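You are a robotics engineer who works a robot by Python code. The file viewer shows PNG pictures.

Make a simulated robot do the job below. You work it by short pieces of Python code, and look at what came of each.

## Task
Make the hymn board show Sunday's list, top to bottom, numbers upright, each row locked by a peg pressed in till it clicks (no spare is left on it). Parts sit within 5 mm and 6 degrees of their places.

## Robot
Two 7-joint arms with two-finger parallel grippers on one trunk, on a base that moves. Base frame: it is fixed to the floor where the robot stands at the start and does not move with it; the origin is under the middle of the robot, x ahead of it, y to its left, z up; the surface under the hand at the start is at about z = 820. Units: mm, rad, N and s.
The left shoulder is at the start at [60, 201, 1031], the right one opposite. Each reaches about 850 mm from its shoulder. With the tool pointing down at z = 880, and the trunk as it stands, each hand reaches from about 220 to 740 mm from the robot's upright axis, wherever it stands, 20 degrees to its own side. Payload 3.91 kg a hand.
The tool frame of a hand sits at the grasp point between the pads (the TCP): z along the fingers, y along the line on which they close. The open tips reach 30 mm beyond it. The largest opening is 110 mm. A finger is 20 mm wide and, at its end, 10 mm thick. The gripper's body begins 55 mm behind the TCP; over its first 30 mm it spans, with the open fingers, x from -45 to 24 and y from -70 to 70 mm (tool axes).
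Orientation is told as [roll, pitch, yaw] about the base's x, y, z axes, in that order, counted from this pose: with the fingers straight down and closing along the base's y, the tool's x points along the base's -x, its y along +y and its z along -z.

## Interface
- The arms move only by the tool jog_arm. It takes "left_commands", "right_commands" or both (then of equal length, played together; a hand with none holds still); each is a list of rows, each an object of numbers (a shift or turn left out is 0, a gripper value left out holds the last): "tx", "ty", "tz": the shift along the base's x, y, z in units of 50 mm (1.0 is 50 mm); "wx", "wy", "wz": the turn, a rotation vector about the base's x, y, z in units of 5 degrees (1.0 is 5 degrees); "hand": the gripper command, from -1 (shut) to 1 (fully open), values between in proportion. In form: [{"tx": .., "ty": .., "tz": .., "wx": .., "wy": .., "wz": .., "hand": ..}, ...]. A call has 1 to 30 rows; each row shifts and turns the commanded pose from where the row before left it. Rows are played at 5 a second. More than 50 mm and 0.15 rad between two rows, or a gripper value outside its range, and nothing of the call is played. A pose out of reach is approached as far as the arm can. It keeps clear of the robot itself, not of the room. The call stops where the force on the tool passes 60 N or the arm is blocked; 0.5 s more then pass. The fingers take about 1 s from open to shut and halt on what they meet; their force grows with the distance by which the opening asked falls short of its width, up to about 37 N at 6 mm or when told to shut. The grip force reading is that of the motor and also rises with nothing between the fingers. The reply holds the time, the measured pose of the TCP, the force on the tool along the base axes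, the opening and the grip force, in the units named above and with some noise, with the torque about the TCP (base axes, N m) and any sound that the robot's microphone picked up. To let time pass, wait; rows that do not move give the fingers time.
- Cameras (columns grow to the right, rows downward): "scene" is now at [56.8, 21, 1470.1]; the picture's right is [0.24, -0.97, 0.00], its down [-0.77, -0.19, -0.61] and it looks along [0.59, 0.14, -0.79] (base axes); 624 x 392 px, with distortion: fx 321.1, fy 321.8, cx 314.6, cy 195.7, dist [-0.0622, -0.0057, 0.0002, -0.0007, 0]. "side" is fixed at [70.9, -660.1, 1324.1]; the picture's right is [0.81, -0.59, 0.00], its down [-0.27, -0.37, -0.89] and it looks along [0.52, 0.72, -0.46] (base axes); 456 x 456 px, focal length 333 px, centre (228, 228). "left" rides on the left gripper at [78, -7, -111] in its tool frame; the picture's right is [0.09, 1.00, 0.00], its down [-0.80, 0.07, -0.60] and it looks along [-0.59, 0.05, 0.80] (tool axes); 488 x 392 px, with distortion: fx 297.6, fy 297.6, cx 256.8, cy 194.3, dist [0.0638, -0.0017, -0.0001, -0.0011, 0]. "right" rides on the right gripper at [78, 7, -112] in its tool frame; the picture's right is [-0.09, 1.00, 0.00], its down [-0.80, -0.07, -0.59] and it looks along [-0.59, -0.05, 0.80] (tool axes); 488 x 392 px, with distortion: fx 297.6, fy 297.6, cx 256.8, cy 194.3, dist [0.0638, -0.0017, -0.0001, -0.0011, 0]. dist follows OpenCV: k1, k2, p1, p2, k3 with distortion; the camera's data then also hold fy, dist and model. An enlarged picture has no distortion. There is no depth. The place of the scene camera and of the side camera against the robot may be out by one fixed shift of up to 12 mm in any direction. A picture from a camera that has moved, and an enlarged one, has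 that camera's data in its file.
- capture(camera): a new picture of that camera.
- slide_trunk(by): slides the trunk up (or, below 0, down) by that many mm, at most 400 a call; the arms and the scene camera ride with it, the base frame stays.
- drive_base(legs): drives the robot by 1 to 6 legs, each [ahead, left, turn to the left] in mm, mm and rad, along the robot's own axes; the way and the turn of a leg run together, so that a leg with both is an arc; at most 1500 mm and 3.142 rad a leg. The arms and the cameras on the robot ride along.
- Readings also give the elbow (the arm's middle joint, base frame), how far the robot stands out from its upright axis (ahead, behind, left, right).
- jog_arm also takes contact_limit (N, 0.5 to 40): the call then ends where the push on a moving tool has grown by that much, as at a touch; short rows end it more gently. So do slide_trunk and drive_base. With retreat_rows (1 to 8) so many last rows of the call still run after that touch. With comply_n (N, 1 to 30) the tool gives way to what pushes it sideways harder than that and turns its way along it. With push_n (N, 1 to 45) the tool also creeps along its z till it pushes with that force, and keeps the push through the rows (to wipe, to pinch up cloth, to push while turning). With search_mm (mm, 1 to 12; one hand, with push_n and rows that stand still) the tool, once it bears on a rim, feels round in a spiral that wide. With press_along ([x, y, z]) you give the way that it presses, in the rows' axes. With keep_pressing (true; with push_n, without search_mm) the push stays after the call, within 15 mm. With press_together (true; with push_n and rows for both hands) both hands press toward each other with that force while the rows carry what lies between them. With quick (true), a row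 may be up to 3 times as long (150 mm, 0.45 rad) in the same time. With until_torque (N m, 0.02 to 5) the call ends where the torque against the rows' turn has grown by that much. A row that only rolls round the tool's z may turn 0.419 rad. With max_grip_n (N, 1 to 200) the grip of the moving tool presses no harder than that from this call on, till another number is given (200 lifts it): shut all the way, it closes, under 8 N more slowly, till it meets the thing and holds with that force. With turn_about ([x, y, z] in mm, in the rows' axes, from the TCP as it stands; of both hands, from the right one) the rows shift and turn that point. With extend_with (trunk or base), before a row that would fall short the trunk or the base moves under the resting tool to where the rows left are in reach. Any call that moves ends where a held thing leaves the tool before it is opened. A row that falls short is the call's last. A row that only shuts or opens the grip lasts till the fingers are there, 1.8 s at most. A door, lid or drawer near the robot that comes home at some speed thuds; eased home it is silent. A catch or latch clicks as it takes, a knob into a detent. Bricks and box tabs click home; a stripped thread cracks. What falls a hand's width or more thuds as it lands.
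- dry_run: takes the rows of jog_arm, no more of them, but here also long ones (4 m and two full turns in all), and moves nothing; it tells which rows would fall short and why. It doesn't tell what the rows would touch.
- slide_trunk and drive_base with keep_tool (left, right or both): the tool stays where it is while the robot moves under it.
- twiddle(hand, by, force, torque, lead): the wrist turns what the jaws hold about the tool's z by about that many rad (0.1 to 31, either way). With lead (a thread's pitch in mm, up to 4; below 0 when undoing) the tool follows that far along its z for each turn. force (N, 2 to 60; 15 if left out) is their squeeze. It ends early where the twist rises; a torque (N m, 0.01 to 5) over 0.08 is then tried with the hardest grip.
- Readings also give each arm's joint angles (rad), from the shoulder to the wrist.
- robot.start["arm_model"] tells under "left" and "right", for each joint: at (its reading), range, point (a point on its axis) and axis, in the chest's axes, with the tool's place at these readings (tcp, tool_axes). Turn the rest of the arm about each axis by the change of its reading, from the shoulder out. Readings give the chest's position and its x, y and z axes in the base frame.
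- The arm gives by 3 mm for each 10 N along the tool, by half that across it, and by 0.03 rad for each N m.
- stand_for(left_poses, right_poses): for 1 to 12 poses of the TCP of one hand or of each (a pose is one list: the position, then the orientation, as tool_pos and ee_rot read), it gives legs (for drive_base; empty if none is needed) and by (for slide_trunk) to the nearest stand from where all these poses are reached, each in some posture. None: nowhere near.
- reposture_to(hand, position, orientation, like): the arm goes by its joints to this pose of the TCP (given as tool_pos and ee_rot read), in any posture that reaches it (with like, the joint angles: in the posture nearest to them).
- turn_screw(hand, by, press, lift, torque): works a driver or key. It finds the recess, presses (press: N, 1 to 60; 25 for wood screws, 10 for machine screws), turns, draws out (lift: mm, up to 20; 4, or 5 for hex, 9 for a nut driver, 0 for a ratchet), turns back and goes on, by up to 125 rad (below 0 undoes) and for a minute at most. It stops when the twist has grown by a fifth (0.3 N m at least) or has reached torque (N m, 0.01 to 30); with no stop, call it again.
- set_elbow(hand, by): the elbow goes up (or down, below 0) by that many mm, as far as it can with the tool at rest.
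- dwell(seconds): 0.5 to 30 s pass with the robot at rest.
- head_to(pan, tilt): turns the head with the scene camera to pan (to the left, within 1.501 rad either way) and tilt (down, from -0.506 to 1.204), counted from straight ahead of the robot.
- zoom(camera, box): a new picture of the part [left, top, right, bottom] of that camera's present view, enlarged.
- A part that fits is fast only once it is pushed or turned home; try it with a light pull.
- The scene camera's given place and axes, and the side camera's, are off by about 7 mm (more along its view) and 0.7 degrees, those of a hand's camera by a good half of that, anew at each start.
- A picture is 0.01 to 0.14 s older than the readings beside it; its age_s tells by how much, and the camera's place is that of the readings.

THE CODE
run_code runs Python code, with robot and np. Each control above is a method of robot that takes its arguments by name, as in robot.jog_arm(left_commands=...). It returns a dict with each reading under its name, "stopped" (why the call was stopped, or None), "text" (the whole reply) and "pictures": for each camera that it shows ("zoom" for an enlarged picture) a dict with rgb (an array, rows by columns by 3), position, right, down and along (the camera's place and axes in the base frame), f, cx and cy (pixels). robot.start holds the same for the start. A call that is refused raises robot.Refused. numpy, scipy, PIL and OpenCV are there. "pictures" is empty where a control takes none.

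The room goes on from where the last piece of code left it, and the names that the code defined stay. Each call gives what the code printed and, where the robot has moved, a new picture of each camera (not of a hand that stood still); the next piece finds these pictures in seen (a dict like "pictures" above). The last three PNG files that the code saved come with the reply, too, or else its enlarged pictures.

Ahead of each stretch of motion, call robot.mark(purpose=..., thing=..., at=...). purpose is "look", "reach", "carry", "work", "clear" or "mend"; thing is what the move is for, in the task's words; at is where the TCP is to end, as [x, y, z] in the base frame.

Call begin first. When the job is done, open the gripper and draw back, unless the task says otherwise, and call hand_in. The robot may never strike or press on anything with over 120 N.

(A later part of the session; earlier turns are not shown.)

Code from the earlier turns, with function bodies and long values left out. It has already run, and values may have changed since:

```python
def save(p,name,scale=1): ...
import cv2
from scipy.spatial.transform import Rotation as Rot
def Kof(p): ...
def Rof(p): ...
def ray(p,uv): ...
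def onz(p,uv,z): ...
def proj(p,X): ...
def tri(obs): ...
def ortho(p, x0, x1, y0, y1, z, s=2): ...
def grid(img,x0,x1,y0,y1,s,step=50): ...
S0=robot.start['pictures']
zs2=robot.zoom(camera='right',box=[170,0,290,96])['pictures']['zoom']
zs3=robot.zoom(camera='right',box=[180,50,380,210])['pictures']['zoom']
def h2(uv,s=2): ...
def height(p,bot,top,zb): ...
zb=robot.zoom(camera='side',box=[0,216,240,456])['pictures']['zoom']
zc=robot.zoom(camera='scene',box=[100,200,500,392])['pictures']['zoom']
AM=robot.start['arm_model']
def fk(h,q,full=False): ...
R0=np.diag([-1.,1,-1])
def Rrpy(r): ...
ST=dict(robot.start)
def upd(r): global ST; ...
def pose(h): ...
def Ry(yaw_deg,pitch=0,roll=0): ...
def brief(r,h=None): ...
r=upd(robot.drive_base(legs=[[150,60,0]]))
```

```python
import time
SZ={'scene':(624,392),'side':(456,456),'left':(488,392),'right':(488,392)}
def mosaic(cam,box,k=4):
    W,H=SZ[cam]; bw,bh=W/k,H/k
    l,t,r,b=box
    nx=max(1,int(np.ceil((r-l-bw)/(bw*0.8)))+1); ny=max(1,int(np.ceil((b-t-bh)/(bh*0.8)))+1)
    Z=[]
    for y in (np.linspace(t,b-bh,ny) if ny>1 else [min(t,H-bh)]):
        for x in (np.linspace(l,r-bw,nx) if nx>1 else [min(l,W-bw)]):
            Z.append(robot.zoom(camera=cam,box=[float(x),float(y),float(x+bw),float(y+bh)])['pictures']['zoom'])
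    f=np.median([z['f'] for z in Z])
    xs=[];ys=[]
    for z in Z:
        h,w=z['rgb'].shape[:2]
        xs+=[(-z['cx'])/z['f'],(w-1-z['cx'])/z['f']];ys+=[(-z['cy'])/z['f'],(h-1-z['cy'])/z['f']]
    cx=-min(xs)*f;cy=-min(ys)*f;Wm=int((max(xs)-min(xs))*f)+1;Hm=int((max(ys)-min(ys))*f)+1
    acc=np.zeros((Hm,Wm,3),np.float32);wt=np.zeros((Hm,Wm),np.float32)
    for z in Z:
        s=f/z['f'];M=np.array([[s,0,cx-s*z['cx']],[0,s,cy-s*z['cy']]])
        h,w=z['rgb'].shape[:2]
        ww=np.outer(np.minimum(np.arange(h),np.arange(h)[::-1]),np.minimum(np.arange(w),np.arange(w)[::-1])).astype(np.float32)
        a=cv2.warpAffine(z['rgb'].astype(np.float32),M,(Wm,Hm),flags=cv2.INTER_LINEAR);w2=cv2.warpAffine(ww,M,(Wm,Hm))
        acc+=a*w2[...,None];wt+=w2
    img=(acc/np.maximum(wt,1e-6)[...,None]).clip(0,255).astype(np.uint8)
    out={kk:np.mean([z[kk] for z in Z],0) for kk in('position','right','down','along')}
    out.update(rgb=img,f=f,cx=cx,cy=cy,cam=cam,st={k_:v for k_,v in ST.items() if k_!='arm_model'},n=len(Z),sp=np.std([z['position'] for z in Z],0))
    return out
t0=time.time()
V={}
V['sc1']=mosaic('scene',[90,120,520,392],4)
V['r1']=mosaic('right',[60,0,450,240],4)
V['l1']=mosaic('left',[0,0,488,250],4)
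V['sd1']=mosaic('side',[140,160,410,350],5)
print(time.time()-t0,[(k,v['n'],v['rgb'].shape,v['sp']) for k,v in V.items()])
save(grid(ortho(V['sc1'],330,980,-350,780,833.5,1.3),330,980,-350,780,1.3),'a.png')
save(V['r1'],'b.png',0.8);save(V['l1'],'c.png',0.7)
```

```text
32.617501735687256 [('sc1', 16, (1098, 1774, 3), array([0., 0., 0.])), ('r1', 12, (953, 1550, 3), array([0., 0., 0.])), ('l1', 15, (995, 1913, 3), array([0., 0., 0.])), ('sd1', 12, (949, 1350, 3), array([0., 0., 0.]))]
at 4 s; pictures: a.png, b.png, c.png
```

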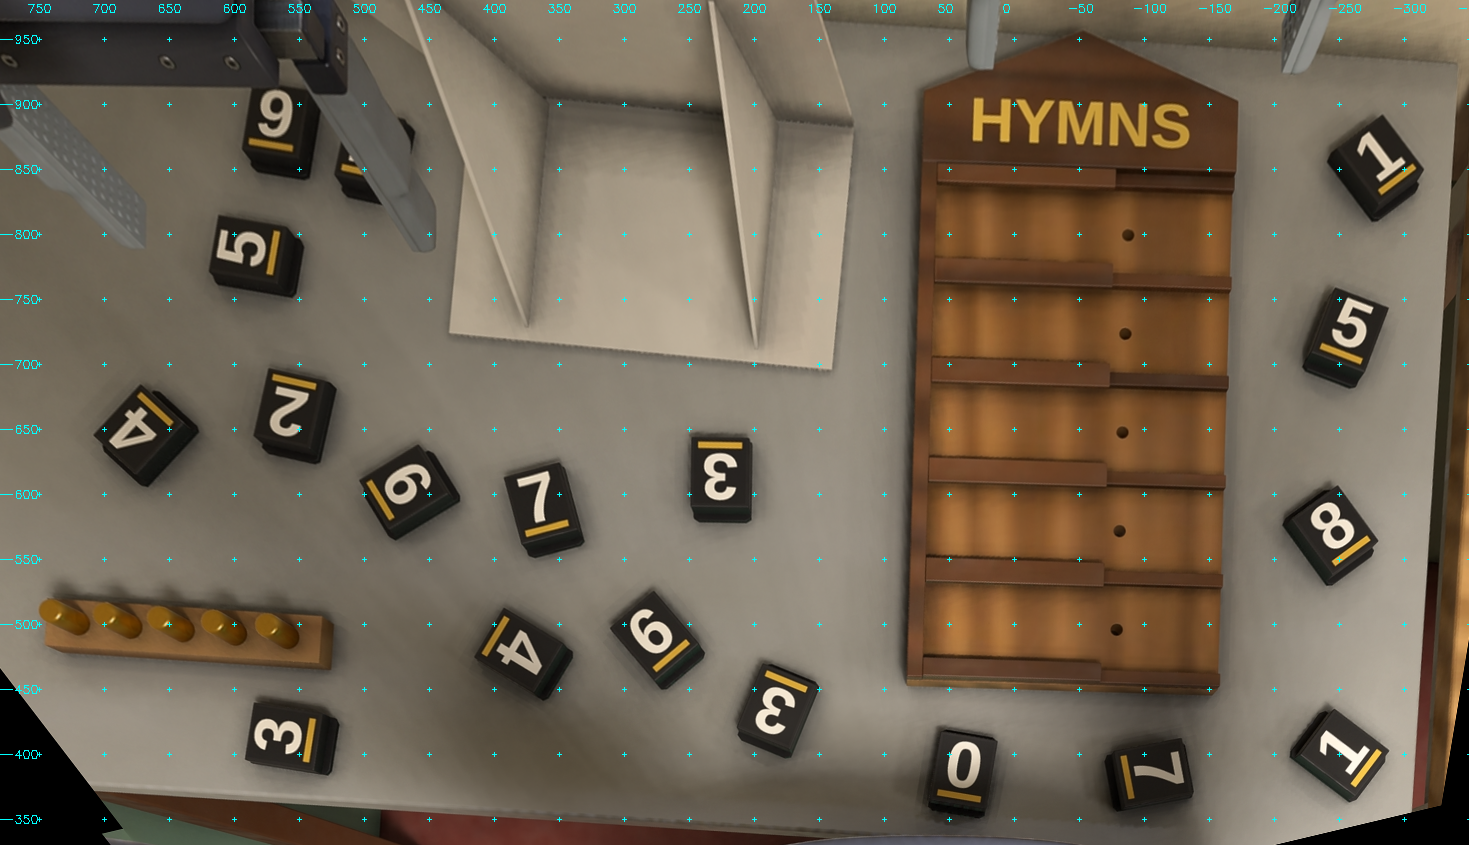

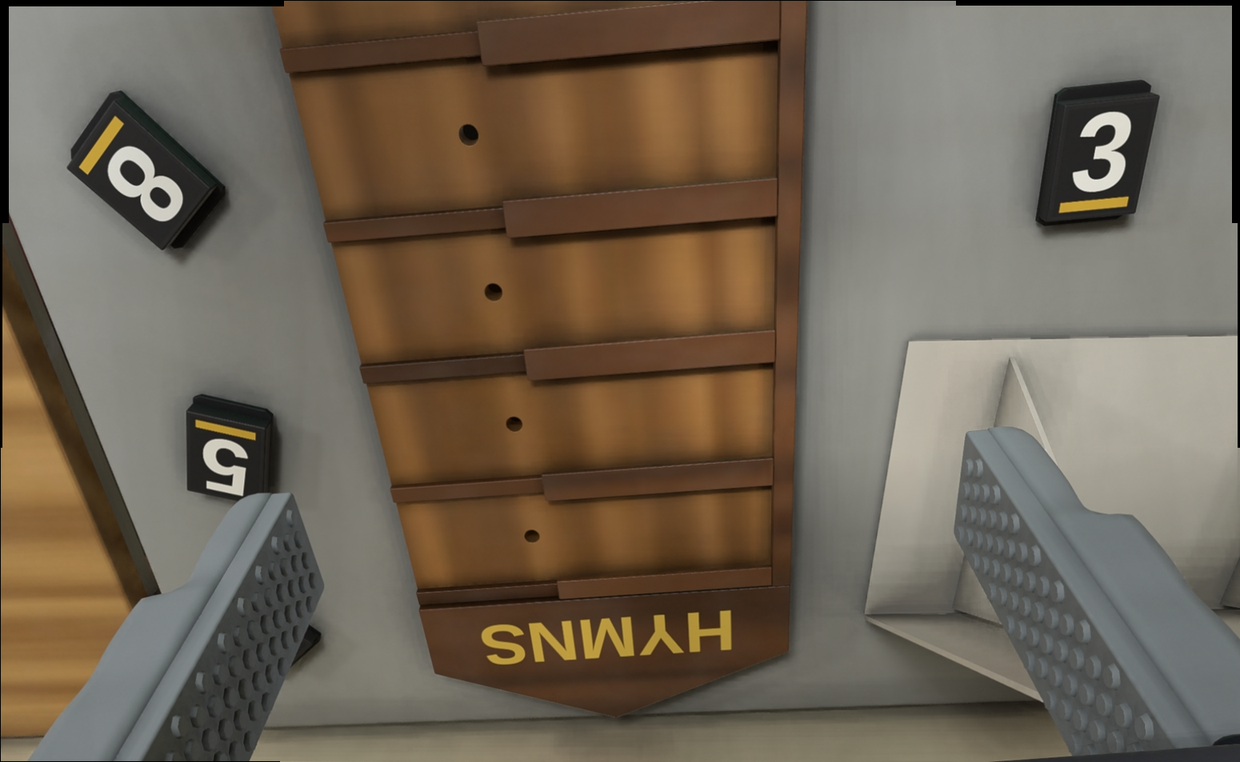

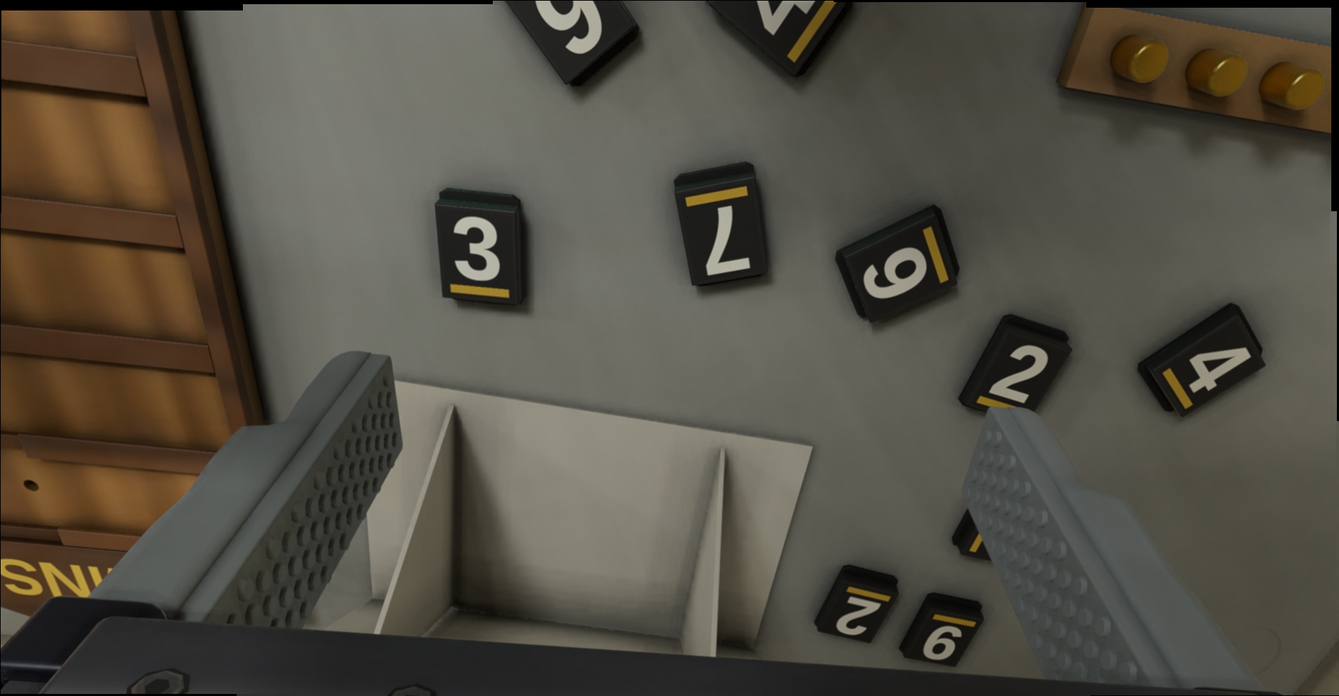

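```python
def path_rows(p0,R0_,g0,wps,vmax=45.,wmax=0.14,acc=18.,vend=None):
    """wps: list of dict(p=,R=,g=,r=blend radius,v=speed limit on the leg that ends here, rv=explicit rotvec)"""
    P=[np.array(p0,float)];Rs=[R0_];G=[g0];VV=[];BR=[];RV=[]
    for w in wps:
        P.append(np.array(w.get('p',P[-1]),float))
        if 'rv' in w: rv=np.array(w['rv'],float);Rn=Rot.from_rotvec(rv).as_matrix()@Rs[-1]
        else: Rn=w.get('R',Rs[-1]);rv=Rot.from_matrix(Rn@Rs[-1].T).as_rotvec()
        Rs.append(Rn);RV.append(rv);G.append(w.get('g',G[-1]));VV.append(w.get('v',vmax));BR.append(w.get('r',0))
    n=len(wps)
    L=[max(np.linalg.norm(P[i+1]-P[i]),np.linalg.norm(RV[i])*vmax/wmax,1e-3) for i in range(n)]
    S=np.r_[0,np.cumsum(L)];Ld=[np.linalg.norm(P[i+1]-P[i]) for i in range(n)]
    def lin(s):
        i=min(max(np.searchsorted(S,s,side='right')-1,0),n-1);u=(s-S[i])/L[i]
        return P[i]+(P[i+1]-P[i])*u,Rot.from_rotvec(RV[i]*u).as_matrix()@Rs[i],G[i]+(G[i+1]-G[i])*u,i
    def at(s):
        p,R,g,i=lin(s)
        for k in range(1,n):
            if BR[k-1]<=0: continue
            a=min(BR[k-1]/max(Ld[k-1],1e-6),0.5 if k>1 and BR[k-2]>0 else 0.9)*L[k-1];b=min(BR[k-1]/max(Ld[k],1e-6),0.5 if k<n-1 and BR[k]>0 else 0.9)*L[k]
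            if S[k]-a<s<S[k]+b:
                u=0.5*(s-(S[k]-a))/a if s<S[k] else 0.5+0.5*(s-S[k])/b
                A=lin(S[k]-a)[0];B=lin(S[k]+b)[0];p=(1-u)**2*A+2*u*(1-u)*P[k]+u*u*B
        return p,R,g,i
    ss=np.linspace(0,S[-1],800);ds=ss[1]
    v=np.array([VV[lin(s)[3]] for s in ss],float)
    for k in range(1,n):
        if BR[k-1]<=0: v[np.argmin(abs(ss-S[k]))]=min(4,VV[k-1])
    v[0]=min(v[0],acc/2);v[-1]=min(v[-1],vend or 2)
    for j in range(1,len(v)): v[j]=min(v[j],np.sqrt(v[j-1]**2+2*acc*ds))
    for j in range(len(v)-2,-1,-1): v[j]=min(v[j],np.sqrt(v[j+1]**2+2*acc*0.7*ds))
    T=np.r_[0,np.cumsum(ds/((v[1:]+v[:-1])/2))];N=max(1,int(np.ceil(T[-1])))
    while True:
        pts=[at(s) for s in np.interp(np.linspace(0,T[-1],N+1),T,ss)];rows=[];ok=True
        for a,b in zip(pts[:-1],pts[1:]):
            d=(b[0]-a[0]);w=Rot.from_matrix(b[1]@a[1].T).as_rotvec()
            if np.linalg.norm(d)>49.5 or np.linalg.norm(w)>0.149: ok=False
            d=d/50;w=np.degrees(w)/5
            row=dict(tx=float(d[0]),ty=float(d[1]),tz=float(d[2]),wx=float(w[0]),wy=float(w[1]),wz=float(w[2]))
            if any('g' in w_ for w_ in wps): row['hand']=float(np.clip(b[2],-1,1))
            rows.append(row)
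        if ok: return rows
        N+=1
GC={'left':1.,'right':1.}
def gap2g(mm): return mm/55.-1
def plan(h,wps,**k):
    p,R=pose(h);return path_rows(p,R,GC[h],wps,**k)
def dry(h,rows):
    out=[]
    if len(rows)>30:  # merge pairs
        m=[]
        for i in range(0,len(rows),2):
            m.append({k:sum(r.get(k,0) for r in rows[i:i+2]) for k in('tx','ty','tz','wx','wy','wz')})
        rows=m
    return robot.dry_run(**{h+'_commands':rows})['text']
def run(h,rows,quiet=False,**kw):
    n=int(np.ceil(len(rows)/30))
    for i in range(n):
        ch=rows[i*30:(i+1)*30]
        r=upd(robot.jog_arm(**{h+'_commands':ch},**kw))
        for row in ch:
            if 'hand' in row: GC[h]=row['hand']
        if r['stopped']: break
    if not quiet: brief(r,h)
    extra=[l for l in r['text'].split('\n') if not any(l.startswith(k) for k in('t:','left_','right_','trunk','robot x','stands out','chest','head pan'))]
    if extra: print('   >>',extra)
    return r
for yaw in (-150,150):
  for x in (770,790):
    rows=plan('left',[dict(p=[x,290,1170],R=Ry(yaw))])
    print(yaw,x,len(rows),dry('left',rows))
```

```text
-150 770 22 every row is in reach
-150 790 22 every row is in reach
150 770 22 every row is in reach
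150 790 22 every row is in reach
at 4 s; pictures: scene, side
```

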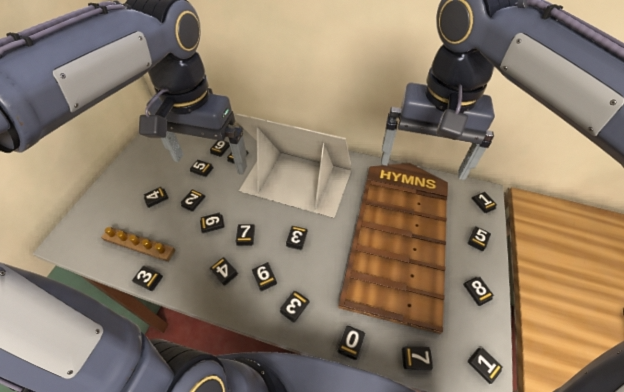

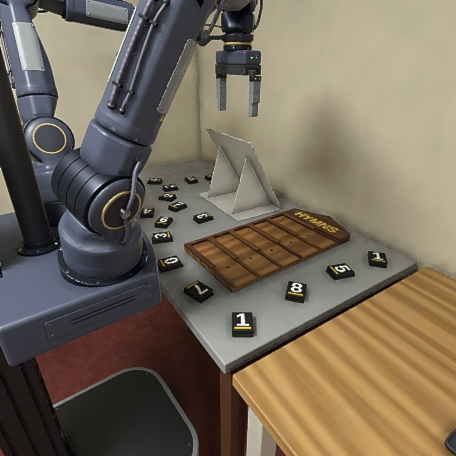

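```python
def camtool(p,h,st):
    P=np.array(st[h+'_tool_pos']);R=Rrpy(st[h+'_ee_rot'])
    return R.T@(p['position']-P),Rof(p)@R
CT={h:camtool(S0[h],h,robot.start) for h in('left','right')}
print(CT)
def simcam(h,P,R):
    t,A=CT[h];B=A@R.T;q=dict(S0[h]);q.update(position=np.array(P)+R@t,right=B[0],down=B[1],along=B[2]);return q
zA2=robot.zoom(camera='side',box=[190,115,290,215])['pictures']['zoom'];save(zA2,'a.png')
card=np.array([[741,135,1083],[768,430,1083],[912,420,824],[885,125,824]])
def Rp(yaw,pitchfwd=0,roll=0): return Rot.from_rotvec(np.radians([roll,-pitchfwd,0])).as_matrix()@Ry(yaw)
for yaw,pf,P in [(-150,12,[810,290,1175]),(-160,15,[810,290,1175]),(160,15,[810,290,1175]),(-165,15,[810,280,1190]),(150,15,[810,270,1175])]:
    c=simcam('left',P,Rp(yaw,pf));print(yaw,pf,c['position'],proj(c,card).ravel())
    print(dry('left',plan('left',[dict(p=P,R=Rp(yaw,pf))])))
```

```text
{'left': (array([  79.4,   -7.5, -110.5]), array([[ 0.1,  1. ,  0. ],
       [-0.8,  0.1, -0.6],
       [-0.6,  0.1,  0.8]])), 'right': (array([  78.2,    7.7, -111. ]), array([[-0.1,  1. ,  0. ],
       [-0.8, -0.1, -0.6],
       [-0.6, -0.1,  0.8]]))}
-150 12 [ 850.6  336.2 1296.6] [336.8 278.2   2.2  65.9 181.  -53.4 341.8 107. ]
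every row is in reach
-160 15 [ 851.   324.2 1300.4] [366.9 274.1  16.6 117.9 167.3 -16.7 346.9 102.1]
every row is in reach
160 15 [ 856.   269.9 1301.7] [498.7 185.9 118.4 230.5 170.4  59.4 380.1  18.2]
every row is in reach
-165 15 [ 853.6  307.8 1316.1] [366.2 255.5  24.5 128.4 159.6  -7.4 343.8  91.1]
every row is in reach
150 15 [ 851.4  236.8 1300.5] [495.6 158.8 127.6 252.7 166.4  80.9 364.7   0.4]
every row is in reach
at 4 s; pictures: scene, side, a.png
```

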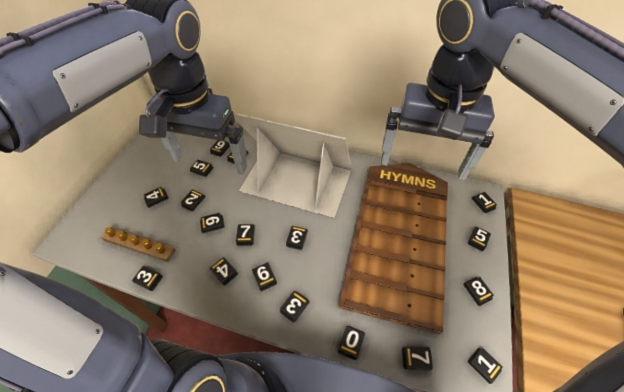

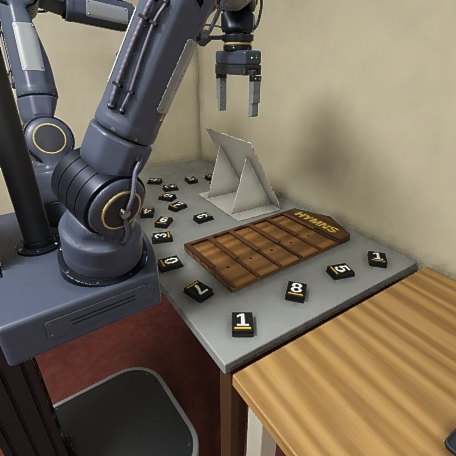

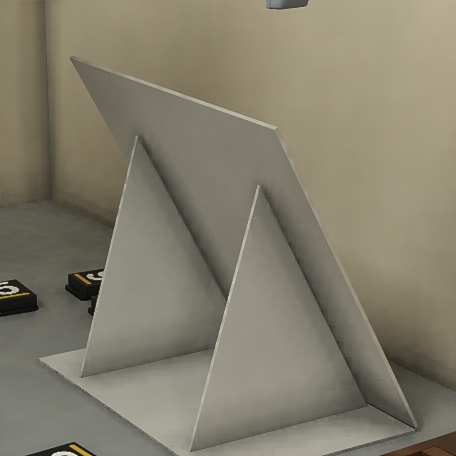

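```python
mask=np.ones((392,488),np.uint8)
cv2.fillPoly(mask,[np.array([(0,215),(35,210),(85,150),(130,124),(152,126),(152,170),(115,222),(375,240),(350,180),(355,143),(385,148),(420,185),(460,245),(488,245),(488,392),(0,392)])],0)
uu,vv=np.meshgrid(np.linspace(.04,.96,14),np.linspace(.03,.97,14));uu=uu.ravel()[:,None];vv=vv.ravel()[:,None]
CP=(card[0]*(1-uu)+card[1]*uu)*(1-vv)+(card[3]*(1-uu)+card[2]*uu)*vv
res=[]
sh=np.array([207,260,1139.])
for yaw in (-170,-160,-150,150,160,170):
  for pf in (5,10,15,20):
    for x in range(760,860,20):
      for y in range(240,340,20):
        for z in (1170,1200,1230,1260):
            R=Rp(yaw,pf);P=np.array([x,y,z]);w=P-205*R[:,2]
            if np.linalg.norm(w-sh)>630: continue
            c=simcam('left',P,R);q=proj(c,CP).round().astype(int)
            ok=(q[:,0]>=0)&(q[:,0]<488)&(q[:,1]>=2)&(q[:,1]<392)
            fr=mask[q[ok,1],q[ok,0]].sum()/len(q)
            res.append((round(fr,3),yaw,pf,x,y,z,round((c['position']-card[0])@[.87,-.07,.5])))
res.sort(reverse=True);print(res[:12]);print([r for r in res if abs(r[1])==150][:5]);print([r for r in res if abs(r[1])==160][:5])
```

```text
[(np.float64(1.0), 170, 20, 760, 320, 1260, 190), (np.float64(1.0), 170, 15, 760, 320, 1260, 198), (np.float64(1.0), 170, 15, 760, 320, 1230, 183), (np.float64(1.0), 170, 15, 760, 300, 1260, 200), (np.float64(1.0), 160, 20, 760, 320, 1260, 189), (np.float64(1.0), 160, 20, 760, 320, 1230, 174), (np.float64(1.0), 160, 20, 760, 300, 1260, 190), (np.float64(1.0), 160, 20, 760, 300, 1230, 175), (np.float64(1.0), 160, 15, 780, 320, 1260, 214), (np.float64(1.0), 160, 15, 780, 300, 1260, 216), (np.float64(1.0), 160, 15, 780, 300, 1230, 201), (np.float64(1.0), 150, 20, 780, 320, 1260, 203)]
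[(np.float64(1.0), 150, 20, 780, 320, 1260, 203), (np.float64(1.0), 150, 20, 780, 300, 1260, 204), (np.float64(1.0), 150, 20, 780, 300, 1230, 189), (np.float64(1.0), 150, 20, 780, 280, 1260, 205), (np.float64(1.0), 150, 20, 780, 280, 1230, 190)]
[(np.float64(1.0), 160, 20, 760, 320, 1260, 189), (np.float64(1.0), 160, 20, 760, 320, 1230, 174), (np.float64(1.0), 160, 20, 760, 300, 1260, 190), (np.float64(1.0), 160, 20, 760, 300, 1230, 175), (np.float64(1.0), 160, 15, 780, 320, 1260, 214)]
at 4 s; pictures: none, as the robot has not moved
```

```python
P=[785,300,1235];rows=plan('left',[dict(p=P,R=Rp(150,18))]);d=dry('left',rows);print(d)
if 'every row' in d:
    robot.mark(purpose='look',thing="Sunday's list on the card",at=P)
    r=run('left',rows);print(r['text'])
```

```text
every row is in reach
t=8.9 stop=None | l p=[ 783.7  297.2 1232.2] rpy=[ -9.2  15.5 148.9] F=[ 0.6  0.2 -0.1] gap=110.0 gf=0.1
   >> ["left joints allow a turn about the tool's z of: [5.934, -0.524]"]
t: 8.9
left_tool_pos: [783.7, 297.2, 1232.2]
left_ee_rot: [-0.161, 0.27, 2.598]
left_wrist_force: [0.6, 0.2, -0.1]
left_wrist_torque: [0.01, 0.02, -0.01]
left_finger_gap: 110.0
left_finger_force: 0.1
left_joint angles: [-0.293, 0.66, -0.37, 0.88, -0.127, 1.319, 2.613]
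left_elbow: [405.0, 293.9, 1410.7]
right_tool_pos: [588.4, -7.5, 1236.3]
right_ee_rot: [0.001, 0.002, -0.005]
right_wrist_force: [0.4, 0.2, 0.8]
right_wrist_torque: [-0.02, 0.02, 0.01]
right_finger_gap: 110.0
right_finger_force: 0.0
right_joint angles: [-0.229, 0.463, 0.48, 1.367, -0.476, 1.595, 0.735]
right_elbow: [350.6, -215.5, 1436.7]
left joints allow a turn about the tool's z of: [5.934, -0.524]
trunk travel left (down, up): [-582.0, 8.0]
robot x, y, heading: [147.0, 57.5, -0.002]
stands out: [689.0, 287.0, 308.0, 352.0]
chest position: [149.8, 59.2, 1138.0]
chest axes: [[1.0, -0.0041, -0.0023], [0.0041, 1.0, -0.0002], [0.0023, 0.0002, 1.0]]
head pan, tilt: [0.237, 0.916]
at 9 s; pictures: scene, left, side
```

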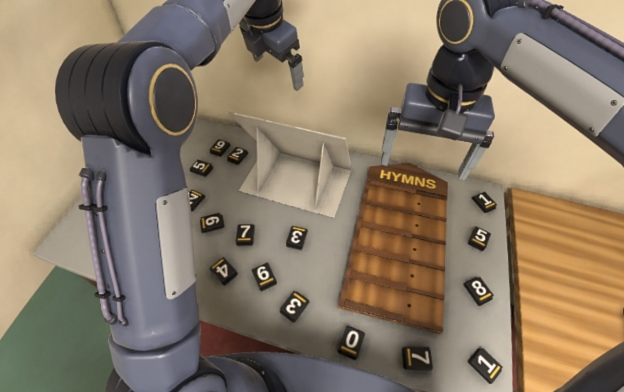

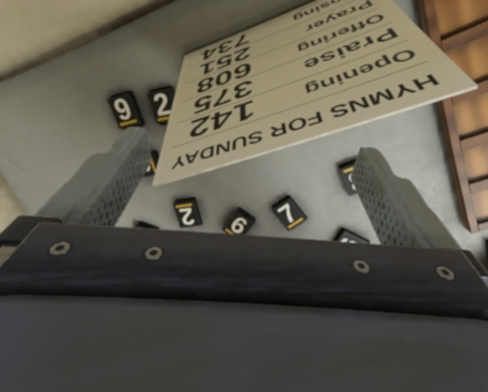

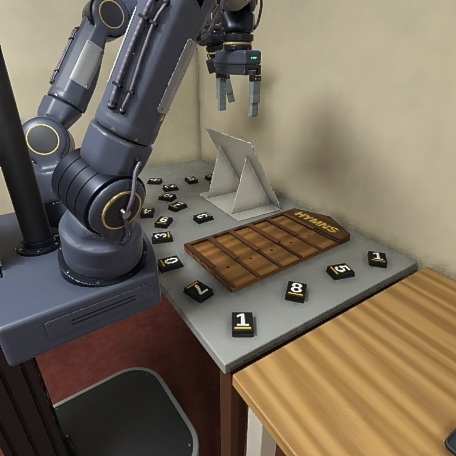

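```python
V['l2']=mosaic('left',[80,0,488,250],5)
p=V['l2']
c4=np.array([[478,88],[153,184],[184,50],[395,-12]],float)
q=proj(p,seen['left']['position']+300*ray(seen['left'],c4))
Hm=cv2.getPerspectiveTransform(q.astype(np.float32),np.float32([[20,20],[820,20],[820,820],[20,820]]))
save(cv2.warpPerspective(p['rgb'],Hm,(860,900),flags=cv2.INTER_CUBIC),'a.png')
save(p['rgb'][::-1,::-1].copy(),'b.png',0.7)
```

```text
at 9 s; pictures: a.png, b.png
```

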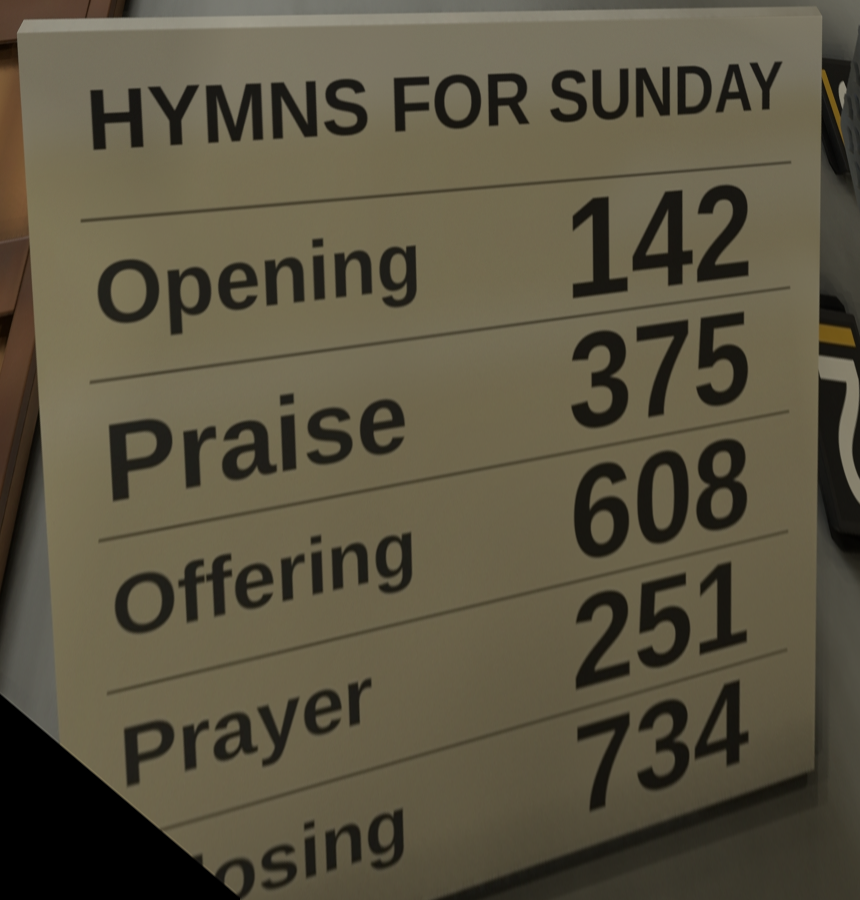

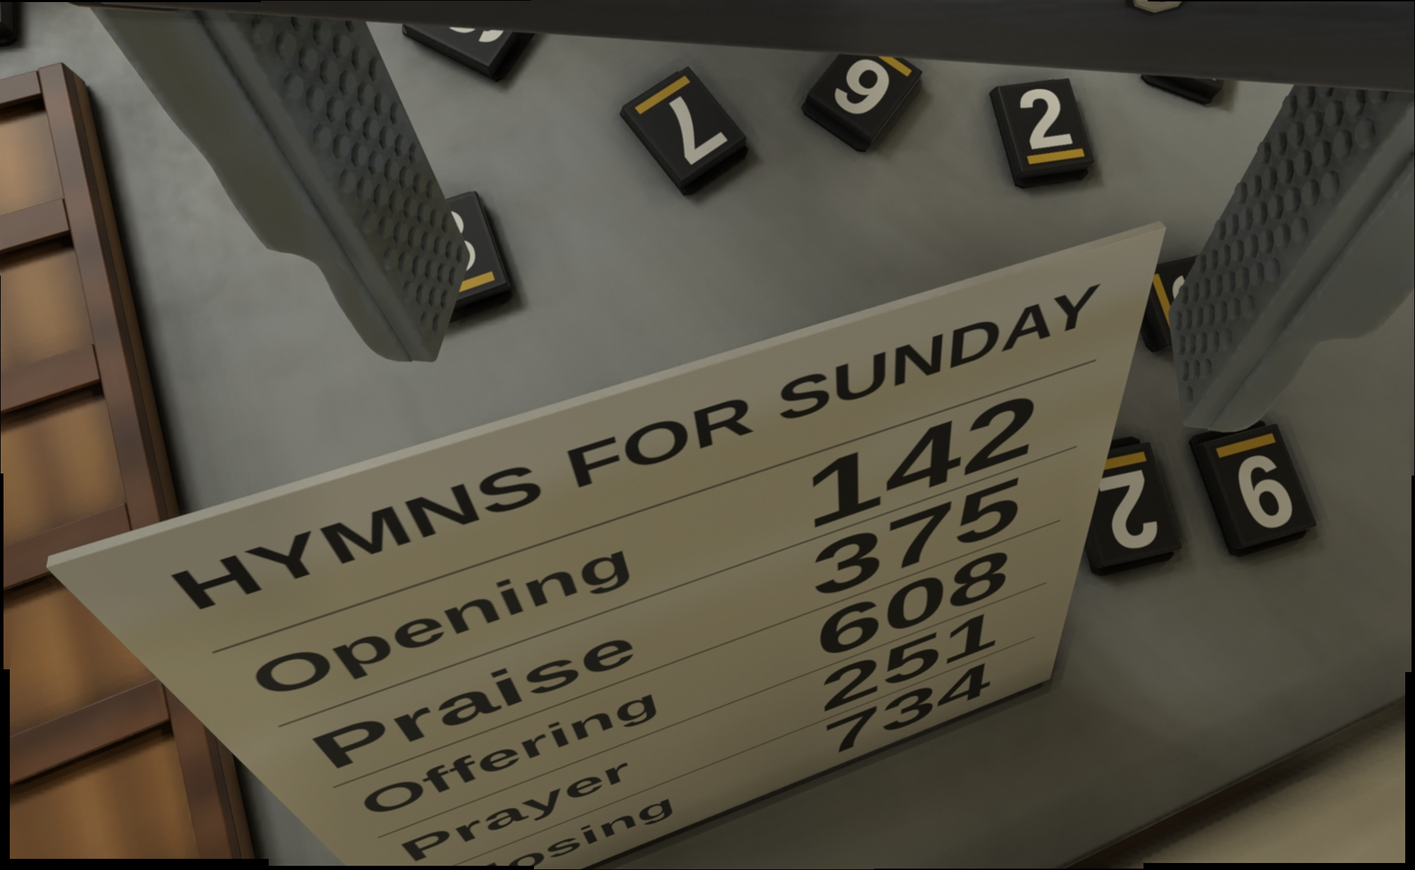

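```python
ZT=833.5
# name: x,y, angle of the tile's up direction from +x
T0={'1a':(852,-279,42),'1b':(401,-252,50),'4a':(478,380,-120),'4b':(647,671,135),'2a':(662,557,170),'2b':(862,493,-15),
 '3a':(616,226,180),'3b':(436,183,160),'3c':(415,560,85),'7a':(591,364,17),'7b':(386,-104,-80),'5a':(724,-255,-20),'5b':(786,588,83),
 '6':(604,469,-57),'0':(388,40,-7),'8':(571,-244,38),'9a':(491,277,40),'9b':(885,568,-7)}
H0={1:(799,-88),2:(723,-86),3:(648,-83),4:(572,-81),5:(496,-79)}
for k,h in(('sc0','scene'),('r0','right'),('l0','left')):
    V[k]=dict(S0[h]);V[k].update(cam=h,st={a:b for a,b in robot.start.items() if a not in('pictures','arm_model')},low=True)
for k,z,h in(('r0a',zs3,'right'),('r0b',zs2,'right')):
    V[k]=dict(z);V[k].update(cam=h,st=V['r0']['st'])
def patch(p,c,ang,z,half=45,s=5):
    # upright patch: image up = direction ang
    a=np.radians(ang);u=np.array([np.cos(a),np.sin(a)]);r=np.array([np.sin(a),-np.cos(a)])
    hx,hy=(half,half) if np.isscalar(half) else half
    gx=(np.arange(int(2*hx*s))+.5)/s-hx;gy=(np.arange(int(2*hy*s))+.5)/s-hy
    RR,DD=np.meshgrid(gx,gy)
    XY=np.array(c[:2])+RR[...,None]*r-DD[...,None]*u
    P=np.concatenate([XY,np.full(RR.shape+(1,),z)],-1)
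    cc=(P.reshape(-1,3)-p['position'])@Rof(p).T
    K,d=Kof(p);x=cc[:,0]/cc[:,2];y=cc[:,1]/cc[:,2];r2=x*x+y*y;k=1+d[0]*r2+d[1]*r2*r2
    U=K[0,0]*(x*k+2*d[2]*x*y+d[3]*(r2+2*x*x))+K[0,2];W=K[1,1]*(y*k+d[2]*(r2+2*y*y)+2*d[3]*x*y)+K[1,2]
    U[(cc[:,2]<1)|(r2>2.5)]=-10
    img=cv2.remap(p['rgb'],U.reshape(RR.shape).astype(np.float32),W.reshape(RR.shape).astype(np.float32),cv2.INTER_LINEAR)
    def back(px,py): return np.r_[np.array(c[:2])+((px+.5)/s-hx)*r-((py+.5)/s-hy)*u,z]
    return img,back
def findbar(p,c,ang,z,s=5,half=45):
    img,back=patch(p,c,ang,z,half,s);f=img.astype(np.float32)
    ye=(f[...,0]+f[...,1])/2-f[...,2];sat=ye/np.maximum(f[...,0],1)
    m=((sat>0.45)&(f[...,0]>70)&(f[...,1]>0.62*f[...,0])).astype(np.uint8)
    n,lab,stt,cen=cv2.connectedComponentsWithStats(m);best=None
    for i in range(1,n):
        A=stt[i,4]/s/s
        if not 70<A<320: continue
        reg=cv2.dilate((lab==i).astype(np.uint8),np.ones((9,9),np.uint8))>0
        ring=(cv2.dilate(reg.astype(np.uint8),np.ones((5,5),np.uint8))>0)&~reg
        if (img[ring].max(-1)==0).mean()>0.01: continue
        g=f[...,0]*0.6+f[...,1]*0.4;lo=np.median(g[ring]);hi=np.percentile(g[lab==i],75)
        if lo>0.55*hi: continue
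        w=np.clip(((g-lo)/(hi-lo)-0.2)/0.6,0,1)*reg*(sat>0.15)
        yy,xx=np.nonzero(w);ww=w[yy,xx];mx,my=np.average(xx,weights=ww),np.average(yy,weights=ww)
        C=np.cov(np.array([xx,yy]),aweights=ww);ev,evec=np.linalg.eigh(C)
        Lb=np.sqrt(12*ev[1])/s;Wb=np.sqrt(12*ev[0])/s;d=evec[:,1]*np.sign(evec[0,1])
        if abs(d[1])>0.4 or not 27<Lb<42: continue
        dist=np.hypot(mx/s-half,my/s-half-20)
        if best is None or dist<best['dist']:
            best=dict(c=back(mx,my),L=Lb,W=Wb,ang=ang-np.degrees(np.arctan2(d[1],d[0])),dist=dist,
                      e0=back(mx-d[0]*Lb*s/2,my-d[1]*Lb*s/2),e1=back(mx+d[0]*Lb*s/2,my+d[1]*Lb*s/2))
    return best
def findhole(p,c,z,s=8,half=16):
    img,back=patch(p,c,0,z,half,s);g=img[...,0].astype(np.float32)
    if (img.max(-1)==0).mean()>0.1: return None
    bg=cv2.medianBlur(img[...,0].copy(),int(14*s)|1).astype(np.float32);q=g/np.maximum(bg,1)
    m=cv2.morphologyEx((q<0.76).astype(np.uint8),cv2.MORPH_OPEN,np.ones((9,9),np.uint8))
    cs,_=cv2.findContours(m,cv2.RETR_EXTERNAL,cv2.CHAIN_APPROX_NONE)
    for cn in cs:
        A=cv2.contourArea(cn)/s/s
        if 30<A<90 and len(cn)>20:
            (x,y),(a,b),_=cv2.fitEllipse(cn)
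            if abs(a-b)/s<1.6: return dict(c=back(x,y),d=(a+b)/2/s)
for k,p in V.items():
    out=[]
    for n,(x,y,a) in T0.items():
        b=findbar(p,(x,y),a,ZT)
        if b: out.append('%s(%.1f,%.1f a%.1f L%.1f W%.1f)'%(n,b['c'][0],b['c'][1],b['ang'],b['L'],b['W']))
    for n,c in H0.items():
        b=findhole(p,c,834)
        if b: out.append('h%d(%.1f,%.1f d%.1f)'%(n,b['c'][0],b['c'][1],b['d']))
    print(k,' '.join(out))
tiles=[patch(V['sc1'] if n not in('2b','5b') else V['l1'] if n=='2b' else V['sc1'],T0[n][:2],T0[n][2],ZT,42,2)[0] for n in T0]
save(np.vstack([np.hstack(tiles[i*6:i*6+6]) for i in range(3)]),'a.png')
```

```text
sc1 1a(842.1,-294.7 a37.1 L33.6 W5.0) 1b(389.2,-270.9 a52.9 L33.6 W4.8) 4a(490.7,398.7 a-121.2 L33.8 W5.0) 4b(665.2,660.5 a137.3 L34.1 W4.9) 2a(686.3,553.5 a167.3 L34.1 W5.0) 3a(637.6,226.0 a178.9 L33.8 W5.0) 3b(455.8,175.2 a157.7 L33.8 W4.9) 3c(410.4,542.1 a81.0 L33.8 W5.0) 7a(573.6,359.2 a14.9 L34.1 W5.0) 7b(382.4,-87.2 a-79.3 L33.6 W4.8) 5a(708.0,-251.8 a-20.9 L33.6 W5.0) 5b(785.5,569.8 a80.2 L33.7 W5.1) 6(595.3,487.3 a-58.6 L33.9 W4.9) 0(367.7,42.1 a-9.6 L33.7 W4.8) 8(556.4,-259.3 a36.1 L33.6 W4.9) 9a(475.7,263.7 a40.2 L33.7 W4.9) 9b(868.6,571.6 a-9.5 L33.9 W5.1) h1(798.5,-87.8 d9.0) h2(722.7,-85.6 d9.1) h3(646.9,-83.4 d9.2) h4(571.1,-81.2 d9.2) h5(495.3,-78.9 d9.4)
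r1 3a(654.0,224.6 a180.0 L33.7 W4.8) 5a(733.8,-254.5 a-19.8 L33.9 W5.0) 8(580.9,-263.7 a36.9 L34.1 W4.8)
l1 4b(674.2,657.1 a137.2 L34.0 W5.0) 2b(856.6,497.5 a-12.2 L33.8 W5.1) 3a(647.3,224.0 a179.1 L33.8 W5.0) 7a(583.2,357.0 a14.9 L33.9 W4.9) 6(604.8,484.8 a-58.7 L33.7 W4.9) 9b(877.2,568.3 a-9.3 L33.9 W5.1) h1(808.9,-89.5 d9.0)
sd1 1a(843.0,-290.3 a37.6 L33.4 W5.0) 1b(393.6,-269.9 a53.4 L33.5 W4.8) 4a(486.5,394.9 a-120.7 L33.0 W4.9) 4b(655.7,653.4 a138.0 L32.5 W4.7) 2a(677.6,548.2 a167.7 L33.7 W4.8) 3a(633.7,224.9 a179.6 L33.4 W4.9) 3b(454.6,173.6 a158.5 L33.7 W4.8) 7a(568.9,356.1 a15.3 L33.3 W4.9) 7b(384.8,-87.2 a-78.8 L33.4 W4.8) 5a(709.6,-248.5 a-20.0 L33.6 W4.8) 5b(773.8,563.2 a80.1 L32.5 W3.2) 6(588.8,482.7 a-58.0 L33.0 W4.9) 0(368.9,41.3 a-9.1 L33.6 W4.8) 8(559.3,-257.1 a36.6 L33.4 W4.9) 9a(473.3,261.3 a40.7 L33.5 W5.0) 9b(857.0,566.8 a-9.0 L32.1 W4.8) h1(797.0,-84.8 d8.6) h2(722.1,-83.0 d8.9) h3(647.0,-81.4 d8.9) h4(571.8,-79.8 d9.0) h5(496.7,-78.0 d9.1)
l2 2a(697.2,553.3 a167.6 L33.7 W5.0) 7a(586.0,359.9 a15.1 L33.7 W4.9) 9b(878.6,571.7 a-9.2 L33.8 W4.9)
sc0 1b(390.0,-271.7 a52.9 L29.1 W5.9) h5(496.1,-79.3 d7.1)
r0 1b(410.6,-275.5 a53.3 L33.4 W5.0) 3a(650.3,224.8 a179.6 L31.2 W5.1) 3b(469.9,172.0 a158.5 L33.2 W5.0) 5a(731.3,-252.5 a-19.9 L28.0 W7.6)
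l0 4a(500.0,394.8 a-121.2 L32.5 W5.6) 3b(465.3,172.3 a157.9 L32.6 W5.3) 3c(420.3,537.5 a81.1 L33.5 W5.5) 7a(582.5,355.1 a14.9 L33.1 W6.7) 9a(485.0,260.4 a40.3 L33.2 W5.7)
r0a 
r0b
at 9 s; pictures: a.png
```

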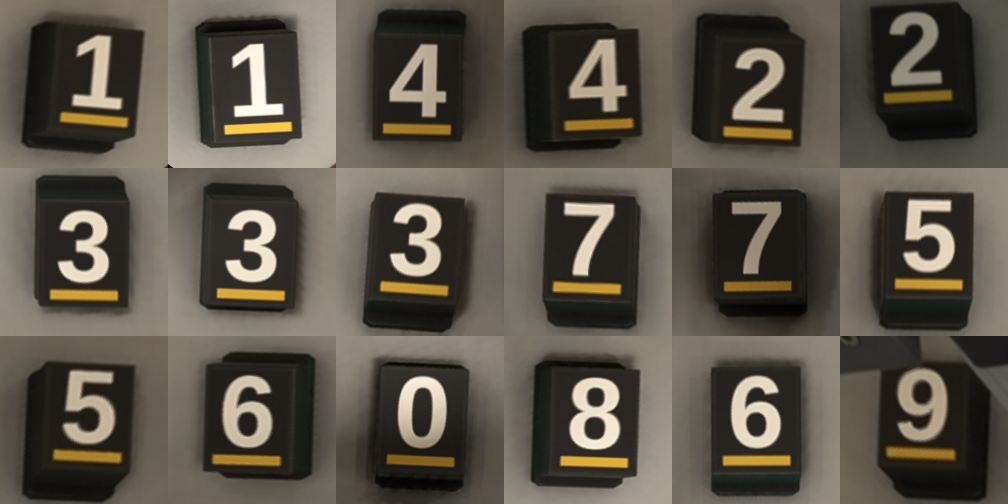

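```python
from scipy.optimize import least_squares
T0['6b']=T0.pop('9a');T0['6a']=T0.pop('6');T0['9']=T0.pop('9b')
CAMS=['scene','side','left','right']
MC={c:np.zeros(6) for c in CAMS}   # mount correction in camera axes: shift(mm), rotvec(rad)
def corr(p,m=None,cam=None):
    m=MC[cam or p['cam']] if m is None else m
    A=Rof(p);q=dict(p);A2=Rot.from_rotvec(m[3:]).as_matrix().T@A
    q.update(position=p['position']+A.T@m[:3],right=A2[0],down=A2[1],along=A2[2]);return q
def norm_obs(pc,X):
    c=Rof(pc)@(X-pc['position']);return c[:2]/c[2]
OBS={}  # view -> list of (landmark, normalized xy, sigma)
ZB=834.
TP={n:np.array([x,y,a],float) for n,(x,y,a) in T0.items()}   # bar centre + angle after the fit
for n,v in TP.items(): v[:2]-=19.5*np.array([np.cos(np.radians(v[2])),np.sin(np.radians(v[2]))])
HP={n:np.array(c,float) for n,c in H0.items()}
ONTABLE=set(T0)
def tcentre(n,off=19.5):
    v=TP[n];a=np.radians(v[2]);return v[:2]+off*np.array([np.cos(a),np.sin(a)])
def detect(k,tiles=None,holes=None):
    p=V[k];pc=corr(p);o=[];sg=0.25/p['f'] if p.get('low') else 0.35/p['f']
    for n in (ONTABLE if tiles is None else tiles):
        b=findbar(pc,tcentre(n),TP[n][2],ZT)
        if b and abs(b['L']-33.8)<1.5 and abs(b['W']-5)<(1 if p.get('low') else 0.5):
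            o+=[(('t',n,0),norm_obs(pc,b['c']),sg),(('t',n,-1),norm_obs(pc,b['c']+(b['e0']-b['c'])*34/b['L']),sg*3),(('t',n,1),norm_obs(pc,b['c']+(b['e1']-b['c'])*34/b['L']),sg*3)]
            o=o[:-2]+[(('a',n,0),np.r_[o[-2][1],o[-1][1]],0.3 if p.get('low') else 0.15)]
    if not p.get('low'):
      for n in (HP if holes is None else holes):
        b=findhole(pc,HP[n],ZB)
        if b and 8.3<b['d']<9.8: o.append((('h',n,0),norm_obs(pc,b['c']),sg*2))
    OBS[k]=o;return o
def BA(views=None,verbose=True):
    global ZT,ZB
    views=[k for k in (views or OBS) if OBS[k]];tn=list(TP);hn=list(HP)
    x0=np.r_[np.concatenate([MC[c] for c in CAMS]),np.concatenate([TP[n] for n in tn]),np.concatenate([HP[n] for n in hn]),ZT,ZB,np.zeros(6*len(views))]
    i1=24;i2=i1+3*len(tn);i3=i2+2*len(hn);i4=i3+2
    def f(x,rep=False):
        r=[];zt,zb=x[i3:i4]
        for j,k in enumerate(views):
            p=V[k];ci=CAMS.index(p['cam']);dv=x[i4+6*j:i4+6*j+6];pc=corr(p,x[6*ci:6*ci+6]+dv);A=Rof(pc);o=pc['position'];rr=[]
            for (t,n,e),uv,sg in OBS[k]:
                if t=='a':
                    E=[]
                    for w in(uv[:2],uv[2:]):
                        d=np.r_[w,1]@A;E.append(o+d*(zt-o[2])/d[2])
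                    d=E[1]-E[0];an=np.degrees(np.arctan2(d[1],d[0]))+90
                    rr.append(((an-x[i1+3*tn.index(n)+2]+180)%360-180)/sg);continue
                X=np.r_[x[i1+3*tn.index(n):][:2],zt] if t=='t' else np.r_[x[i2+2*hn.index(n):][:2],zb]
                c=A@(X-o);rr+=list((c[:2]/c[2]-uv)/sg)
            if rep: print(k,len(OBS[k]),'rms %.2f max %.1f'%(np.sqrt(np.mean(np.square(rr))),np.max(np.abs(rr))),'dv',dv[:3],np.degrees(dv[3:])*10)
            r+=rr;r+=list(dv[:3]/(0.4 if p['cam']!='side' else 0.01))+list(dv[3:]/(0.001 if p['cam']!='side' else 1e-5))
        for ci,c in enumerate(CAMS):
            s=(6,0.012) if ci<2 else (3,0.007)
            r+=list(x[6*ci:6*ci+3]/s[0])+list(x[6*ci+3:6*ci+6]/s[1])
        r+=[(zt-ZPRI[0])/ZPRI[1],(zb-zt-ZPRI[2])/ZPRI[3]]
        r+=list((x[i1:i3]-x0[i1:i3])/100)
        return np.array(r)
    sc=np.ones(len(x0));sc[:24]=np.tile([1,1,1,.002,.002,.002],4);sc[i4:]=np.tile([1,1,1,.002,.002,.002],len(views))
    s=least_squares(f,x0,x_scale=sc,loss='soft_l1',f_scale=2,max_nfev=25);x=s.x
    cov=np.linalg.inv(s.jac.T@s.jac);sd=np.sqrt(np.diag(cov))
    for ci,c in enumerate(CAMS): MC[c]=x[6*ci:6*ci+6]
    for i,n in enumerate(tn): TP[n]=x[i1+3*i:i1+3*i+3]
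    for i,n in enumerate(hn): HP[n]=x[i2+2*i:i2+2*i+2]
    ZT,ZB=x[i3:i4]
    if verbose:
        f(x,True)
        for ci,c in enumerate(CAMS): print(c,MC[c][:3],np.round(np.degrees(MC[c][3:]),2).tolist(),'sd',sd[6*ci:6*ci+3],np.round(np.degrees(sd[6*ci+3:6*ci+6]),2).tolist())
        print('ZT %.2f+-%.2f ZB %.2f'%(ZT,sd[i3],ZB),'holes',{n:HP[n].round(1).tolist() for n in hn},'sd',sd[i2:i2+2])
ZPRI=[833.5,5,0.5,1]
for it in range(2):
    for k in V: detect(k)
    BA(verbose=it==1)
print({n:(np.r_[tcentre(n),TP[n][2]]).round(1).tolist() for n in TP})
```

```text
sc1 39 rms 0.25 max 0.8 dv [ 0. -0.  0.] [-0.  0. -0.]
r1 10 rms 0.14 max 0.3 dv [-0.  -0.3  0. ] [ 0.4 -0.   0. ]
l1 13 rms 0.29 max 0.7 dv [-0.  -0.1  0.5] [ 0.2  0.1 -0.5]
sd1 35 rms 0.45 max 1.7 dv [ 0. -0. -0.] [0. 0. 0.]
l2 6 rms 0.41 max 0.7 dv [-0.   0.2 -0.4] [-0.3 -0.3  1. ]
r0 4 rms 0.32 max 0.5 dv [ 0.1  0.2 -0.1] [-0.2  0.1  0.1]
l0 8 rms 0.30 max 0.7 dv [ 0.1 -0.1 -0.1] [ 0.1  0.2 -0.3]
r0a 3 rms 0.17 max 0.3 dv [-0.1  0.1 -0. ] [-0.2 -0.1 -0. ]
scene [ 1.8 -8.5  5.5] [-0.05, 0.06, -0.4] sd [1.6 1.6 2.1] [0.09, 0.11, 0.13]
side [ 7.4 -0.1 -6.7] [0.07, 0.27, 0.04] sd [2.9 2.1 2.9] [0.03, 0.12, 0.07]
left [ 1.3 -0.2 -0.1] [-0.03, 0.11, -0.26] sd [0.9 1.4 1.8] [0.11, 0.1, 0.13]
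right [-1.4 -2.9 -1.9] [0.41, -0.13, 0.53] sd [1.6 1.7 1.8] [0.15, 0.14, 0.14]
ZT 831.29+-2.17 ZB 831.81 holes {1: [813.0, -89.1], 2: [736.9, -87.2], 3: [660.7, -85.4], 4: [584.5, -83.5], 5: [508.2, -81.6]} sd [1.4 1.2]
{'1a': [874.5, -285.7, 37.4], '1b': [414.5, -260.0, 53.1], '4a': [490.2, 380.7, -120.8], '4b': [658.6, 672.8, 137.6], '2a': [675.9, 557.1, 167.6], '2b': [876.2, 496.8, -11.8], '3a': [629.3, 225.4, 179.4], '3b': [448.6, 180.6, 158.1], '3c': [421.9, 559.5, 81.3], '7a': [602.5, 363.5, 15.3], '7b': [398.4, -109.7, -79.0], '5a': [741.8, -261.6, -20.4], '5b': [797.3, 589.0, 80.6], '0': [398.5, 36.3, -9.3], '8': [586.7, -251.6, 36.5], '6b': [500.9, 274.9, 40.6], '6a': [614.7, 470.0, -58.3], '9': [896.4, 568.9, -9.0]}
at 9 s; pictures: none, as the robot has not moved
```

```python
fa=robot.zoom(camera='right',box=[100,135,181,200])['pictures']['zoom']
fb=robot.zoom(camera='right',box=[340,120,421,185])['pictures']['zoom']
save(np.hstack([fa['rgb'],fb['rgb']]),'a.png',1.5)
fs=robot.zoom(camera='side',box=[200,45,276,121])['pictures']['zoom'];save(fs,'b.png',2)
ts=robot.zoom(camera='side',box=[275,250,351,326])['pictures']['zoom'];save(ts,'c.png',2.5)
for z in(fa,fb): z['cam']='right'
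P,R=pose('right')
for z in(fa,fb):
    for s in(-1,1):
        print(s,(proj(corr(z),[P+R@np.array([x,55*s,30]) for x in(10,-10)])*1.5).ravel())
```

```text
-1 [485.  180.2 579.2 459. ]
1 [2384.8   10.9 2346.9  312.1]
-1 [-1668.6   314.6 -1574.3   593.4]
1 [231.2 145.3 193.4 446.5]
at 9 s; pictures: a.png, b.png, c.png
```

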